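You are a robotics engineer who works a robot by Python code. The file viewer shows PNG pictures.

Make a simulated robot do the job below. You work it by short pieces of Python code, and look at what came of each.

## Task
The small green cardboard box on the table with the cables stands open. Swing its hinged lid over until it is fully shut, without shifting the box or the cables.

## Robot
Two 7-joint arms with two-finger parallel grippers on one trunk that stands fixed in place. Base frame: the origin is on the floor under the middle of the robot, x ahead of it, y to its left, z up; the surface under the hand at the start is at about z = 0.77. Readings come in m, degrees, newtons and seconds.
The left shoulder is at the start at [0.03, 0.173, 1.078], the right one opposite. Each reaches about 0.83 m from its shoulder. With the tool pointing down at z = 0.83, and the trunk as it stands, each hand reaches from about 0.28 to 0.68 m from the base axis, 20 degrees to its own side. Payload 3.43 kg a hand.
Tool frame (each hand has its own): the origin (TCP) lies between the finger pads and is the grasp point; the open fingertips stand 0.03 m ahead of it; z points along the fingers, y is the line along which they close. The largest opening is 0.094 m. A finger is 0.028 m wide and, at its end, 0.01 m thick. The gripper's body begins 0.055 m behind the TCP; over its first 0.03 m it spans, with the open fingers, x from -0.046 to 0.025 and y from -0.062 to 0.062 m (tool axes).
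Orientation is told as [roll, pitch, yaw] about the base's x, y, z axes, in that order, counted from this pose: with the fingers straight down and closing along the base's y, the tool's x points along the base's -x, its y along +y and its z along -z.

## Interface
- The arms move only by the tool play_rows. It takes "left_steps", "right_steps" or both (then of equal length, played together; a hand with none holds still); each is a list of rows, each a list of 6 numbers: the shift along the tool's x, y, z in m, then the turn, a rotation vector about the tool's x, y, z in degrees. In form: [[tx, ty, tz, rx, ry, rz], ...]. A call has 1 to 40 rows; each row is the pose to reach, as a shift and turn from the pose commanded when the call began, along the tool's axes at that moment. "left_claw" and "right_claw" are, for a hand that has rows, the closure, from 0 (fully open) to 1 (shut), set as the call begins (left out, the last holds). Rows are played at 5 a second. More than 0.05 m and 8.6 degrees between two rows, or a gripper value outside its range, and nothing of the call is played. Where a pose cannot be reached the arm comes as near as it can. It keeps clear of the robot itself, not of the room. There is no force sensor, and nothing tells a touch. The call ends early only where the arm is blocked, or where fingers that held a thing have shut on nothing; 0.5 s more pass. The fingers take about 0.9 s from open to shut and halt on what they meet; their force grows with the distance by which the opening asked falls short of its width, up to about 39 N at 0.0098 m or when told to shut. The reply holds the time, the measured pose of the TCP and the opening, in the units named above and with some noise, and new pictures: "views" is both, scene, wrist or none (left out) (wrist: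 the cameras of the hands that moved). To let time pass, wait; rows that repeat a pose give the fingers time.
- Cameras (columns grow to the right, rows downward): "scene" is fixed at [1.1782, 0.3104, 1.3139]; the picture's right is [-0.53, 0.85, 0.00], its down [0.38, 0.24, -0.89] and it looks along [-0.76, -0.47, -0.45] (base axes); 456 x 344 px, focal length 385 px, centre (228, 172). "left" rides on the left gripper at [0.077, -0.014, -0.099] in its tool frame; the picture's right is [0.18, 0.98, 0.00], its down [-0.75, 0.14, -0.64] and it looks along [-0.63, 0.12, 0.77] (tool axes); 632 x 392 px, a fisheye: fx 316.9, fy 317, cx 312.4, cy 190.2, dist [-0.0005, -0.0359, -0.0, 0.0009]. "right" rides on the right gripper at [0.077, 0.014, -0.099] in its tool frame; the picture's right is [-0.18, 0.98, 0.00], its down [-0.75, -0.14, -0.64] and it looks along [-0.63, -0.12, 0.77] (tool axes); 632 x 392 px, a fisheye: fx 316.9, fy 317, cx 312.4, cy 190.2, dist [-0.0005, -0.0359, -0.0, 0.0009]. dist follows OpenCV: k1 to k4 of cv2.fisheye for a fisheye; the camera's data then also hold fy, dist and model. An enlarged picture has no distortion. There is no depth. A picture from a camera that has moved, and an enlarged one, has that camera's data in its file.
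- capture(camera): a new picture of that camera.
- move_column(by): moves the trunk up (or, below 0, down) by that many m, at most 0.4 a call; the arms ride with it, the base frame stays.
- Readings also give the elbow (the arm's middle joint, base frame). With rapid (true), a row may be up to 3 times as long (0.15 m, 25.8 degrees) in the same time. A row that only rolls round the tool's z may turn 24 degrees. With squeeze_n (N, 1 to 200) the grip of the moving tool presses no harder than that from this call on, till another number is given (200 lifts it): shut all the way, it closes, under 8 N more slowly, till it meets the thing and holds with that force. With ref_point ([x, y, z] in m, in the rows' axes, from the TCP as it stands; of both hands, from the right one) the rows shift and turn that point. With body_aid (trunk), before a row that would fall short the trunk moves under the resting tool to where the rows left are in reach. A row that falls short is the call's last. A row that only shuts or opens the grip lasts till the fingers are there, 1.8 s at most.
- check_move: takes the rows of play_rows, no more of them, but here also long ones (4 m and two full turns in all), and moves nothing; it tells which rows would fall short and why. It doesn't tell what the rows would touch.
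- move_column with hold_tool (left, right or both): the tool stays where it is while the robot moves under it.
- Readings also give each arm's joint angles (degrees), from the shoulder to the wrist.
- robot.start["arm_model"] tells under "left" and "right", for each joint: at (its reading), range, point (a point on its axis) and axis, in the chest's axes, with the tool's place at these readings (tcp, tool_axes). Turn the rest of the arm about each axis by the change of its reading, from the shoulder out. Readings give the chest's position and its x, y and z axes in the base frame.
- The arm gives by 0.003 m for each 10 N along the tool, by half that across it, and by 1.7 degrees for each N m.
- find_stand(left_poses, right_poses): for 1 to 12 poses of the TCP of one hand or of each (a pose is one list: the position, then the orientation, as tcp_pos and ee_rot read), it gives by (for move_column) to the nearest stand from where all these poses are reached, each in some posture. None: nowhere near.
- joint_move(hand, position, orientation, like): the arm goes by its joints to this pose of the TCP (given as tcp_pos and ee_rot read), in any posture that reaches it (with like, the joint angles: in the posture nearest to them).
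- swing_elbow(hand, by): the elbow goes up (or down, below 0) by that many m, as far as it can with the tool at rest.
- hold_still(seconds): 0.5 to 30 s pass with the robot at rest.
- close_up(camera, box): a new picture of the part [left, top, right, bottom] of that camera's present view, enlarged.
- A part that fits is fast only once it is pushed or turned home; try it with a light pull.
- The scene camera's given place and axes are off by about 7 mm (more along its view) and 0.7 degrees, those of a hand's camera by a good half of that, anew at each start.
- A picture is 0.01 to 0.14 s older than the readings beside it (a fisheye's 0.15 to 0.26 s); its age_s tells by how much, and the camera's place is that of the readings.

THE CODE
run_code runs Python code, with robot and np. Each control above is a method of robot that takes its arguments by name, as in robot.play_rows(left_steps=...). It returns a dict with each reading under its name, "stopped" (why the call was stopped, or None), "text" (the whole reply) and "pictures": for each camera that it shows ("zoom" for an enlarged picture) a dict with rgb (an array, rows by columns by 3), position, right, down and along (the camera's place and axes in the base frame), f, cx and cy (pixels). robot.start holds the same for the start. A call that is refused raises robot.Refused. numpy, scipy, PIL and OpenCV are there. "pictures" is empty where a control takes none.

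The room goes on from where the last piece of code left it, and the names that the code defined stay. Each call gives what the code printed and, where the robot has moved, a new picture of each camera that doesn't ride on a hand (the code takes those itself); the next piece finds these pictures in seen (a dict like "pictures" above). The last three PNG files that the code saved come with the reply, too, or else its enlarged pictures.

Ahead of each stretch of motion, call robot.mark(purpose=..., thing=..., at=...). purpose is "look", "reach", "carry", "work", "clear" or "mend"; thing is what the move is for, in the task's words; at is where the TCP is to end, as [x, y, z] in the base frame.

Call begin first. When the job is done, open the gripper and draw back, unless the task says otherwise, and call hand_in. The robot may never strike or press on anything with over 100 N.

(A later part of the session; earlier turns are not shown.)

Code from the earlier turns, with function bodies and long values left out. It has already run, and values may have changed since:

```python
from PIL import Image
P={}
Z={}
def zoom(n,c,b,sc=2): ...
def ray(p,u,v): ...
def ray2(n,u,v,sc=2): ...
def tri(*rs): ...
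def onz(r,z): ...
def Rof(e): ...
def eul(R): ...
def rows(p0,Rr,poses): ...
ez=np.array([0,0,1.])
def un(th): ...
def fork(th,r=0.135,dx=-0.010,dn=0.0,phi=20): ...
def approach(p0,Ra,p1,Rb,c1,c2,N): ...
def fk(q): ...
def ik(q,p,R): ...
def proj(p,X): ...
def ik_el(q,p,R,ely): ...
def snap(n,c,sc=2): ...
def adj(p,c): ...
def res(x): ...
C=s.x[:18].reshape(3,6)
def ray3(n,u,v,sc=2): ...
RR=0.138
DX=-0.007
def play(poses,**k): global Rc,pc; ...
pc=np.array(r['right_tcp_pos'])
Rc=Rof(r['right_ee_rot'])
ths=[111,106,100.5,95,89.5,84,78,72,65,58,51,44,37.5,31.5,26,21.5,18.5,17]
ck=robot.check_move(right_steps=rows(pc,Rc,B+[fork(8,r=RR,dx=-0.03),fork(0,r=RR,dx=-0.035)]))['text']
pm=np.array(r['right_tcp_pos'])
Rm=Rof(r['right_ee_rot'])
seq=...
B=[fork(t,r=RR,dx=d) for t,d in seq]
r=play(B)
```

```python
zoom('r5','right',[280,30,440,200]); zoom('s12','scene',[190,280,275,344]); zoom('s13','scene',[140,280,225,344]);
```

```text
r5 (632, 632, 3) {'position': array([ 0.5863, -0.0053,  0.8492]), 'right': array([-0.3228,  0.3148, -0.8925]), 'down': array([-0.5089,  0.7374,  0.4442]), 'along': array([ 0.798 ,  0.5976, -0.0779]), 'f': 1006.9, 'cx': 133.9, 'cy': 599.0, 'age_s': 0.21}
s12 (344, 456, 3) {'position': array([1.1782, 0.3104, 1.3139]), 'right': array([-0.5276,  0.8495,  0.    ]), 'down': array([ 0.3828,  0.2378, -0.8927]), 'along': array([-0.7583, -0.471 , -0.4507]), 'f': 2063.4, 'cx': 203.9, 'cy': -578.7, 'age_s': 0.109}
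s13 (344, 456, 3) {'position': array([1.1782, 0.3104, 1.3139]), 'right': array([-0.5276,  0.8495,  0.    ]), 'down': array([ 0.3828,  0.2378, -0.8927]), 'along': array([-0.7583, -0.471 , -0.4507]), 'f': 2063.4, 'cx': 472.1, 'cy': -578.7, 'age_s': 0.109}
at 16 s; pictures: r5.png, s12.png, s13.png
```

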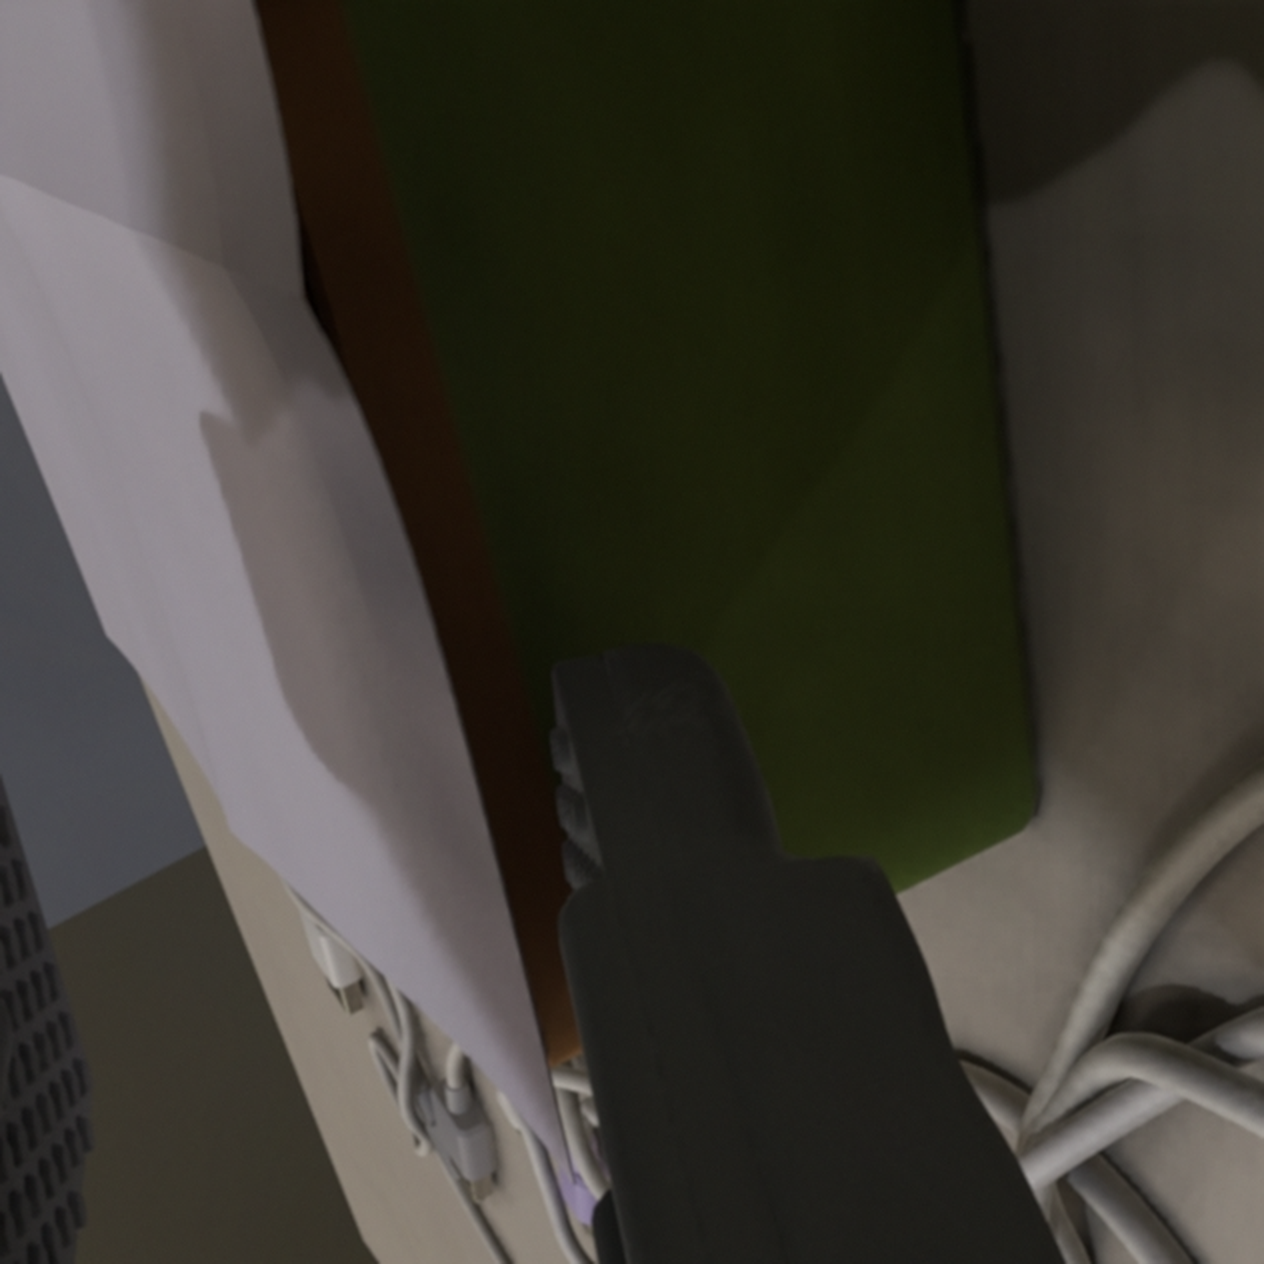

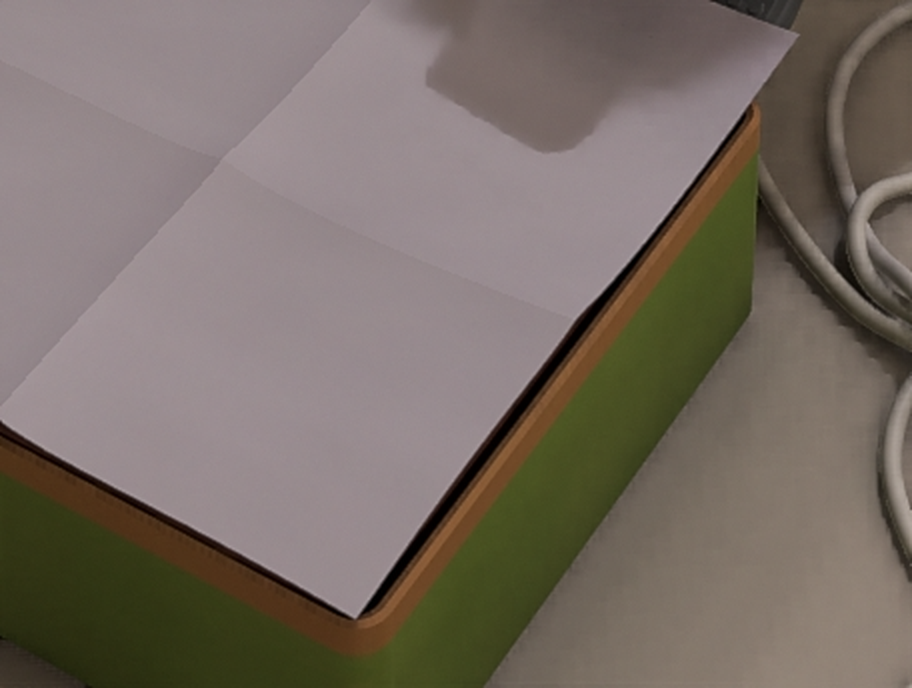

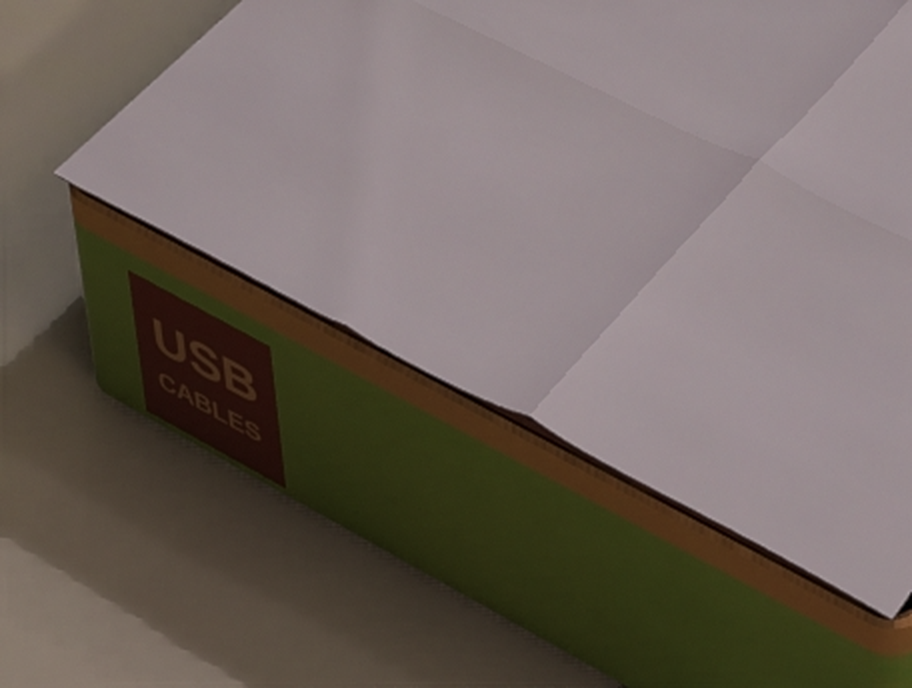

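```python
def onplane(r,p,n):
    o,d=r; return (o+d*((p-o)@n)/(d@n)).round(4)
a=onz(ray3('s13',90,236),0.807); b=onz(ray3('s12',310,644),0.807); print(a,b)
n=np.cross(b-a,ez); n/=np.linalg.norm(n)
for nm,uv in [('s13',(55,174)),('s13',(250,280)),('s13',(700,519)),('s12',(357,618))]: print(onplane(ray3(nm,*uv),a,n))
print('white corner',tri(ray3('r5',570,1170),ray3('s12',799,35)))
im=Z['s13']['rgb']; im2=Z['s12']['rgb']
c1=np.clip(im[70:150,20:140]*2.2,0,255).astype('u1'); c2=np.clip(im2[255:335,100:220]*2.2,0,255).astype('u1')
Image.fromarray(np.hstack([c1,c2])).resize((1440,480),Image.BICUBIC).save('seam.png')
```

```text
[ 0.8418 -0.0647  0.807 ] [0.843 0.083 0.807]
[ 0.8417 -0.0709  0.8173]
[ 0.8421 -0.0296  0.8168]
[0.8428 0.0573 0.817 ]
[0.8431 0.0913 0.8178]
white corner (array([0.7048, 0.0921, 0.8172]), [0.0004, 0.0004])
at 16 s; pictures: seam.png
```

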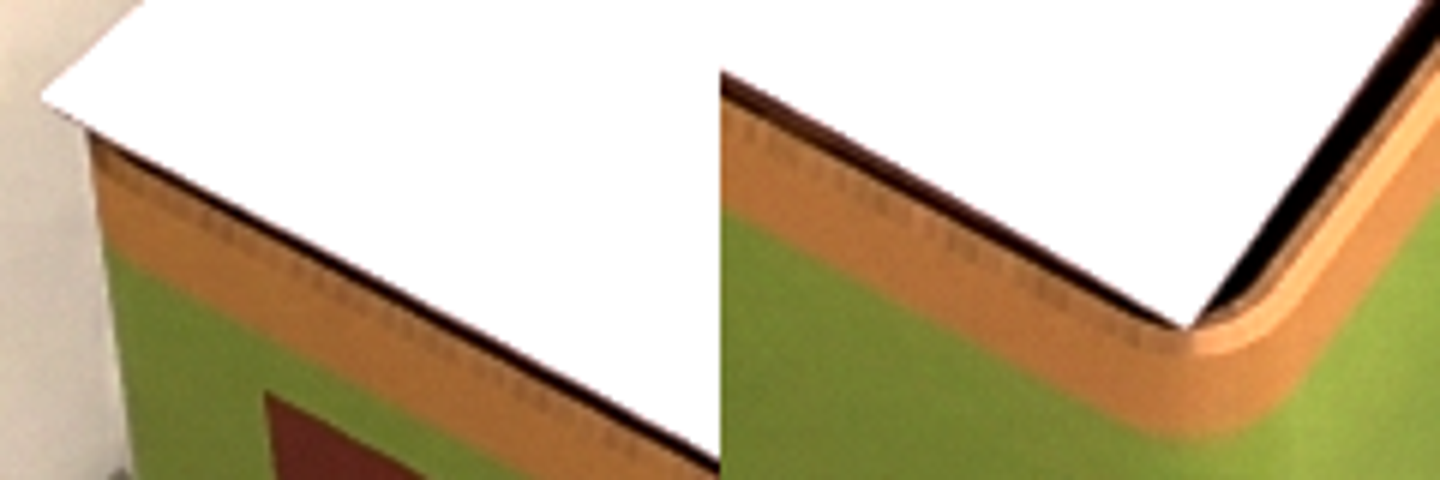

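```python
p0=pc.copy(); Ra=Rc.copy()
end=p0+np.array([-0.10,-0.11,0.115])
B1=[(p0+np.array(d),Ra) for d in [(-0.007,0,0),(-0.02,0,0.001),(-0.036,-0.004,0.011),(-0.05,-0.014,0.03)]]
B2=[(p0+np.array(d),Ra) for d in [(-0.062,-0.03,0.05),(-0.074,-0.052,0.071),(-0.085,-0.075,0.09),(-0.094,-0.096,0.105),(-0.10,-0.11,0.115)]]
ck=robot.check_move(right_steps=rows(pc,Rc,B1+B2))['text']; print(ck)
if ck.startswith('every row'):
    robot.mark(purpose='clear',thing='lid of the green box',at=list(map(float,end)))
    r=play(B1); r=play(B2,right_claw=0.0)
    zoom('s14','scene',[190,280,275,344])
    p=robot.capture(camera='scene')['pictures']['scene']
    a=P['scene']['rgb'][230:,130:430]; b=p['rgb'][230:,130:430]
    d=np.clip(np.abs(a.astype(int)-b)*4,0,255).astype('u1')
    Image.fromarray(np.vstack([a,b,d])).resize((900,114*9),Image.LANCZOS).save('cmp.png')
```

```text
every row is in reach
time: 17.8
left_tcp_pos: [0.4003, 0.1548, 1.118]
left_ee_rot: [-0.1, -0.1, 0.0]
left_finger_gap: 0.094
left_joint angles: [-14.3, 11.1, 1.1, 102.3, -20.4, 73.2, 22.5]
left_elbow: [0.1245, 0.2556, 1.3744]
right_tcp_pos: [0.6384, 0.0556, 0.8659]
right_ee_rot: [-69.6, -7.2, 86.5]
right_finger_gap: 0.0357
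right_joint angles: [-54.7, 87.6, -46.9, 87.7, 40.5, -30.5, -71.1]
right_elbow: [0.2375, 0.0638, 1.1545]
right joints allow a turn about the tool's z of: [360.0, -190.0]
trunk travel left (down, up): [-0.195, 0.215]
chest position: [-0.0004, -0.0001, 1.0773]
chest axes: [[1.0, 0.0, -0.0001], [0.0, 1.0, -0.0001], [0.0001, 0.0001, 1.0]]
aim [0.6386 0.0534 0.8678] [-69.8  -7.2  86.5]
time: 19.3
left_tcp_pos: [0.4001, 0.1546, 1.1181]
left_ee_rot: [-0.1, -0.1, 0.0]
left_finger_gap: 0.094
left_joint angles: [-14.3, 11.1, 1.1, 102.3, -20.4, 73.2, 22.5]
left_elbow: [0.1245, 0.2556, 1.3744]
right_tcp_pos: [0.5896, -0.0431, 0.9539]
right_ee_rot: [-69.6, -7.0, 86.5]
right_finger_gap: 0.0939
right_joint angles: [-55.1, 65.1, -48.5, 114.8, 18.4, -41.4, -64.1]
right_elbow: [0.2276, 0.0073, 1.2679]
right joints allow a turn about the tool's z of: [360.0, -150.0]
trunk travel left (down, up): [-0.195, 0.215]
chest position: [-0.0005, -0.0001, 1.0773]
chest axes: [[1.0, 0.0, 0.0], [0.0, 1.0, -0.0001], [0.0, 0.0001, 1.0]]
aim [ 0.5886 -0.0426  0.9528] [-69.8  -7.2  86.5]
s14 (344, 456, 3) {'position': array([1.1782, 0.3104, 1.3139]), 'right': array([-0.5276,  0.8495,  0.    ]), 'down': array([ 0.3828,  0.2378, -0.8927]), 'along': array([-0.7583, -0.471 , -0.4507]), 'f': 2063.4, 'cx': 203.9, 'cy': -578.7, 'age_s': 0.116}
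at 19 s; pictures: scene, s14.png, cmp.png
```

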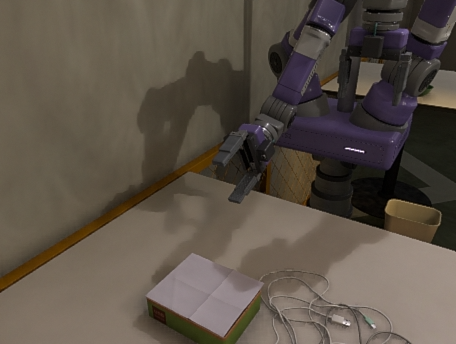

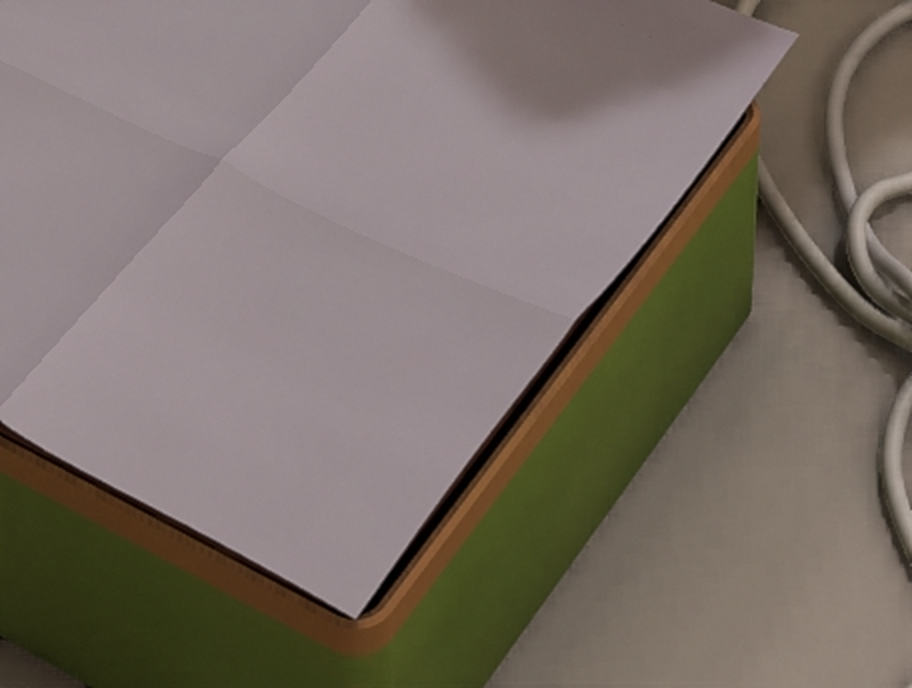

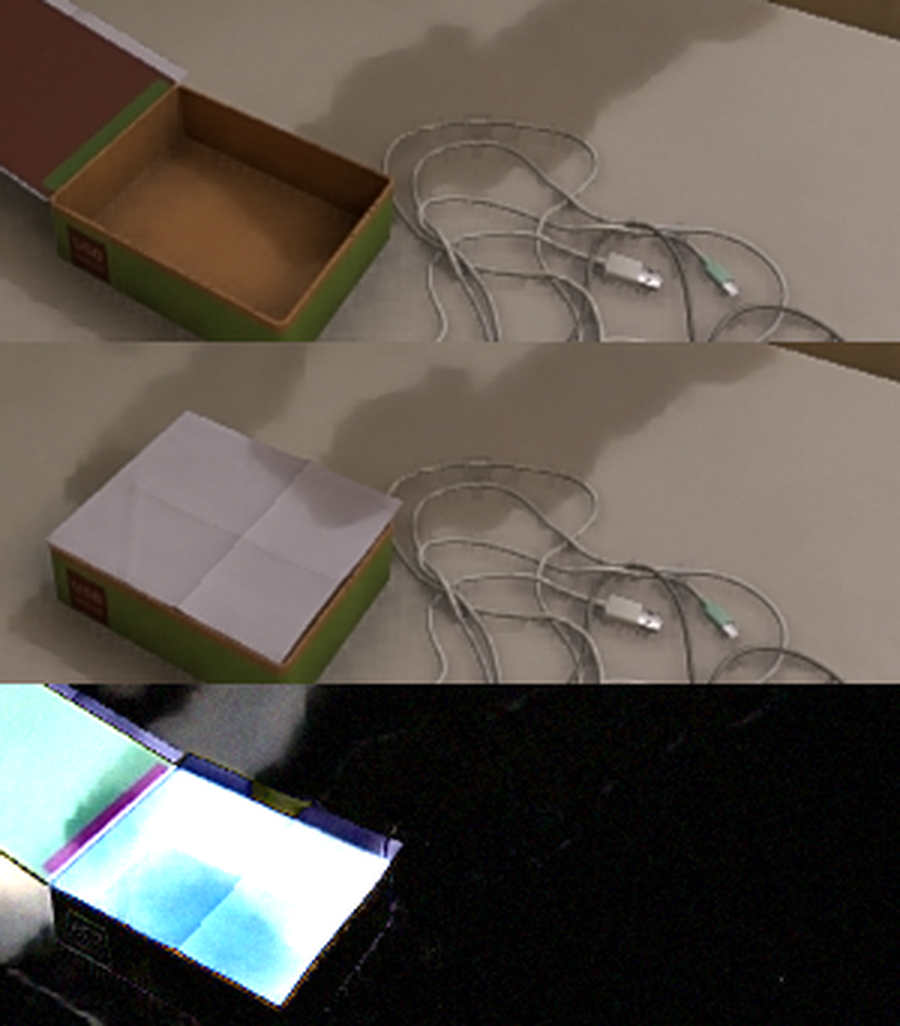

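Request:
hand_in()

```text
Handed in.
```

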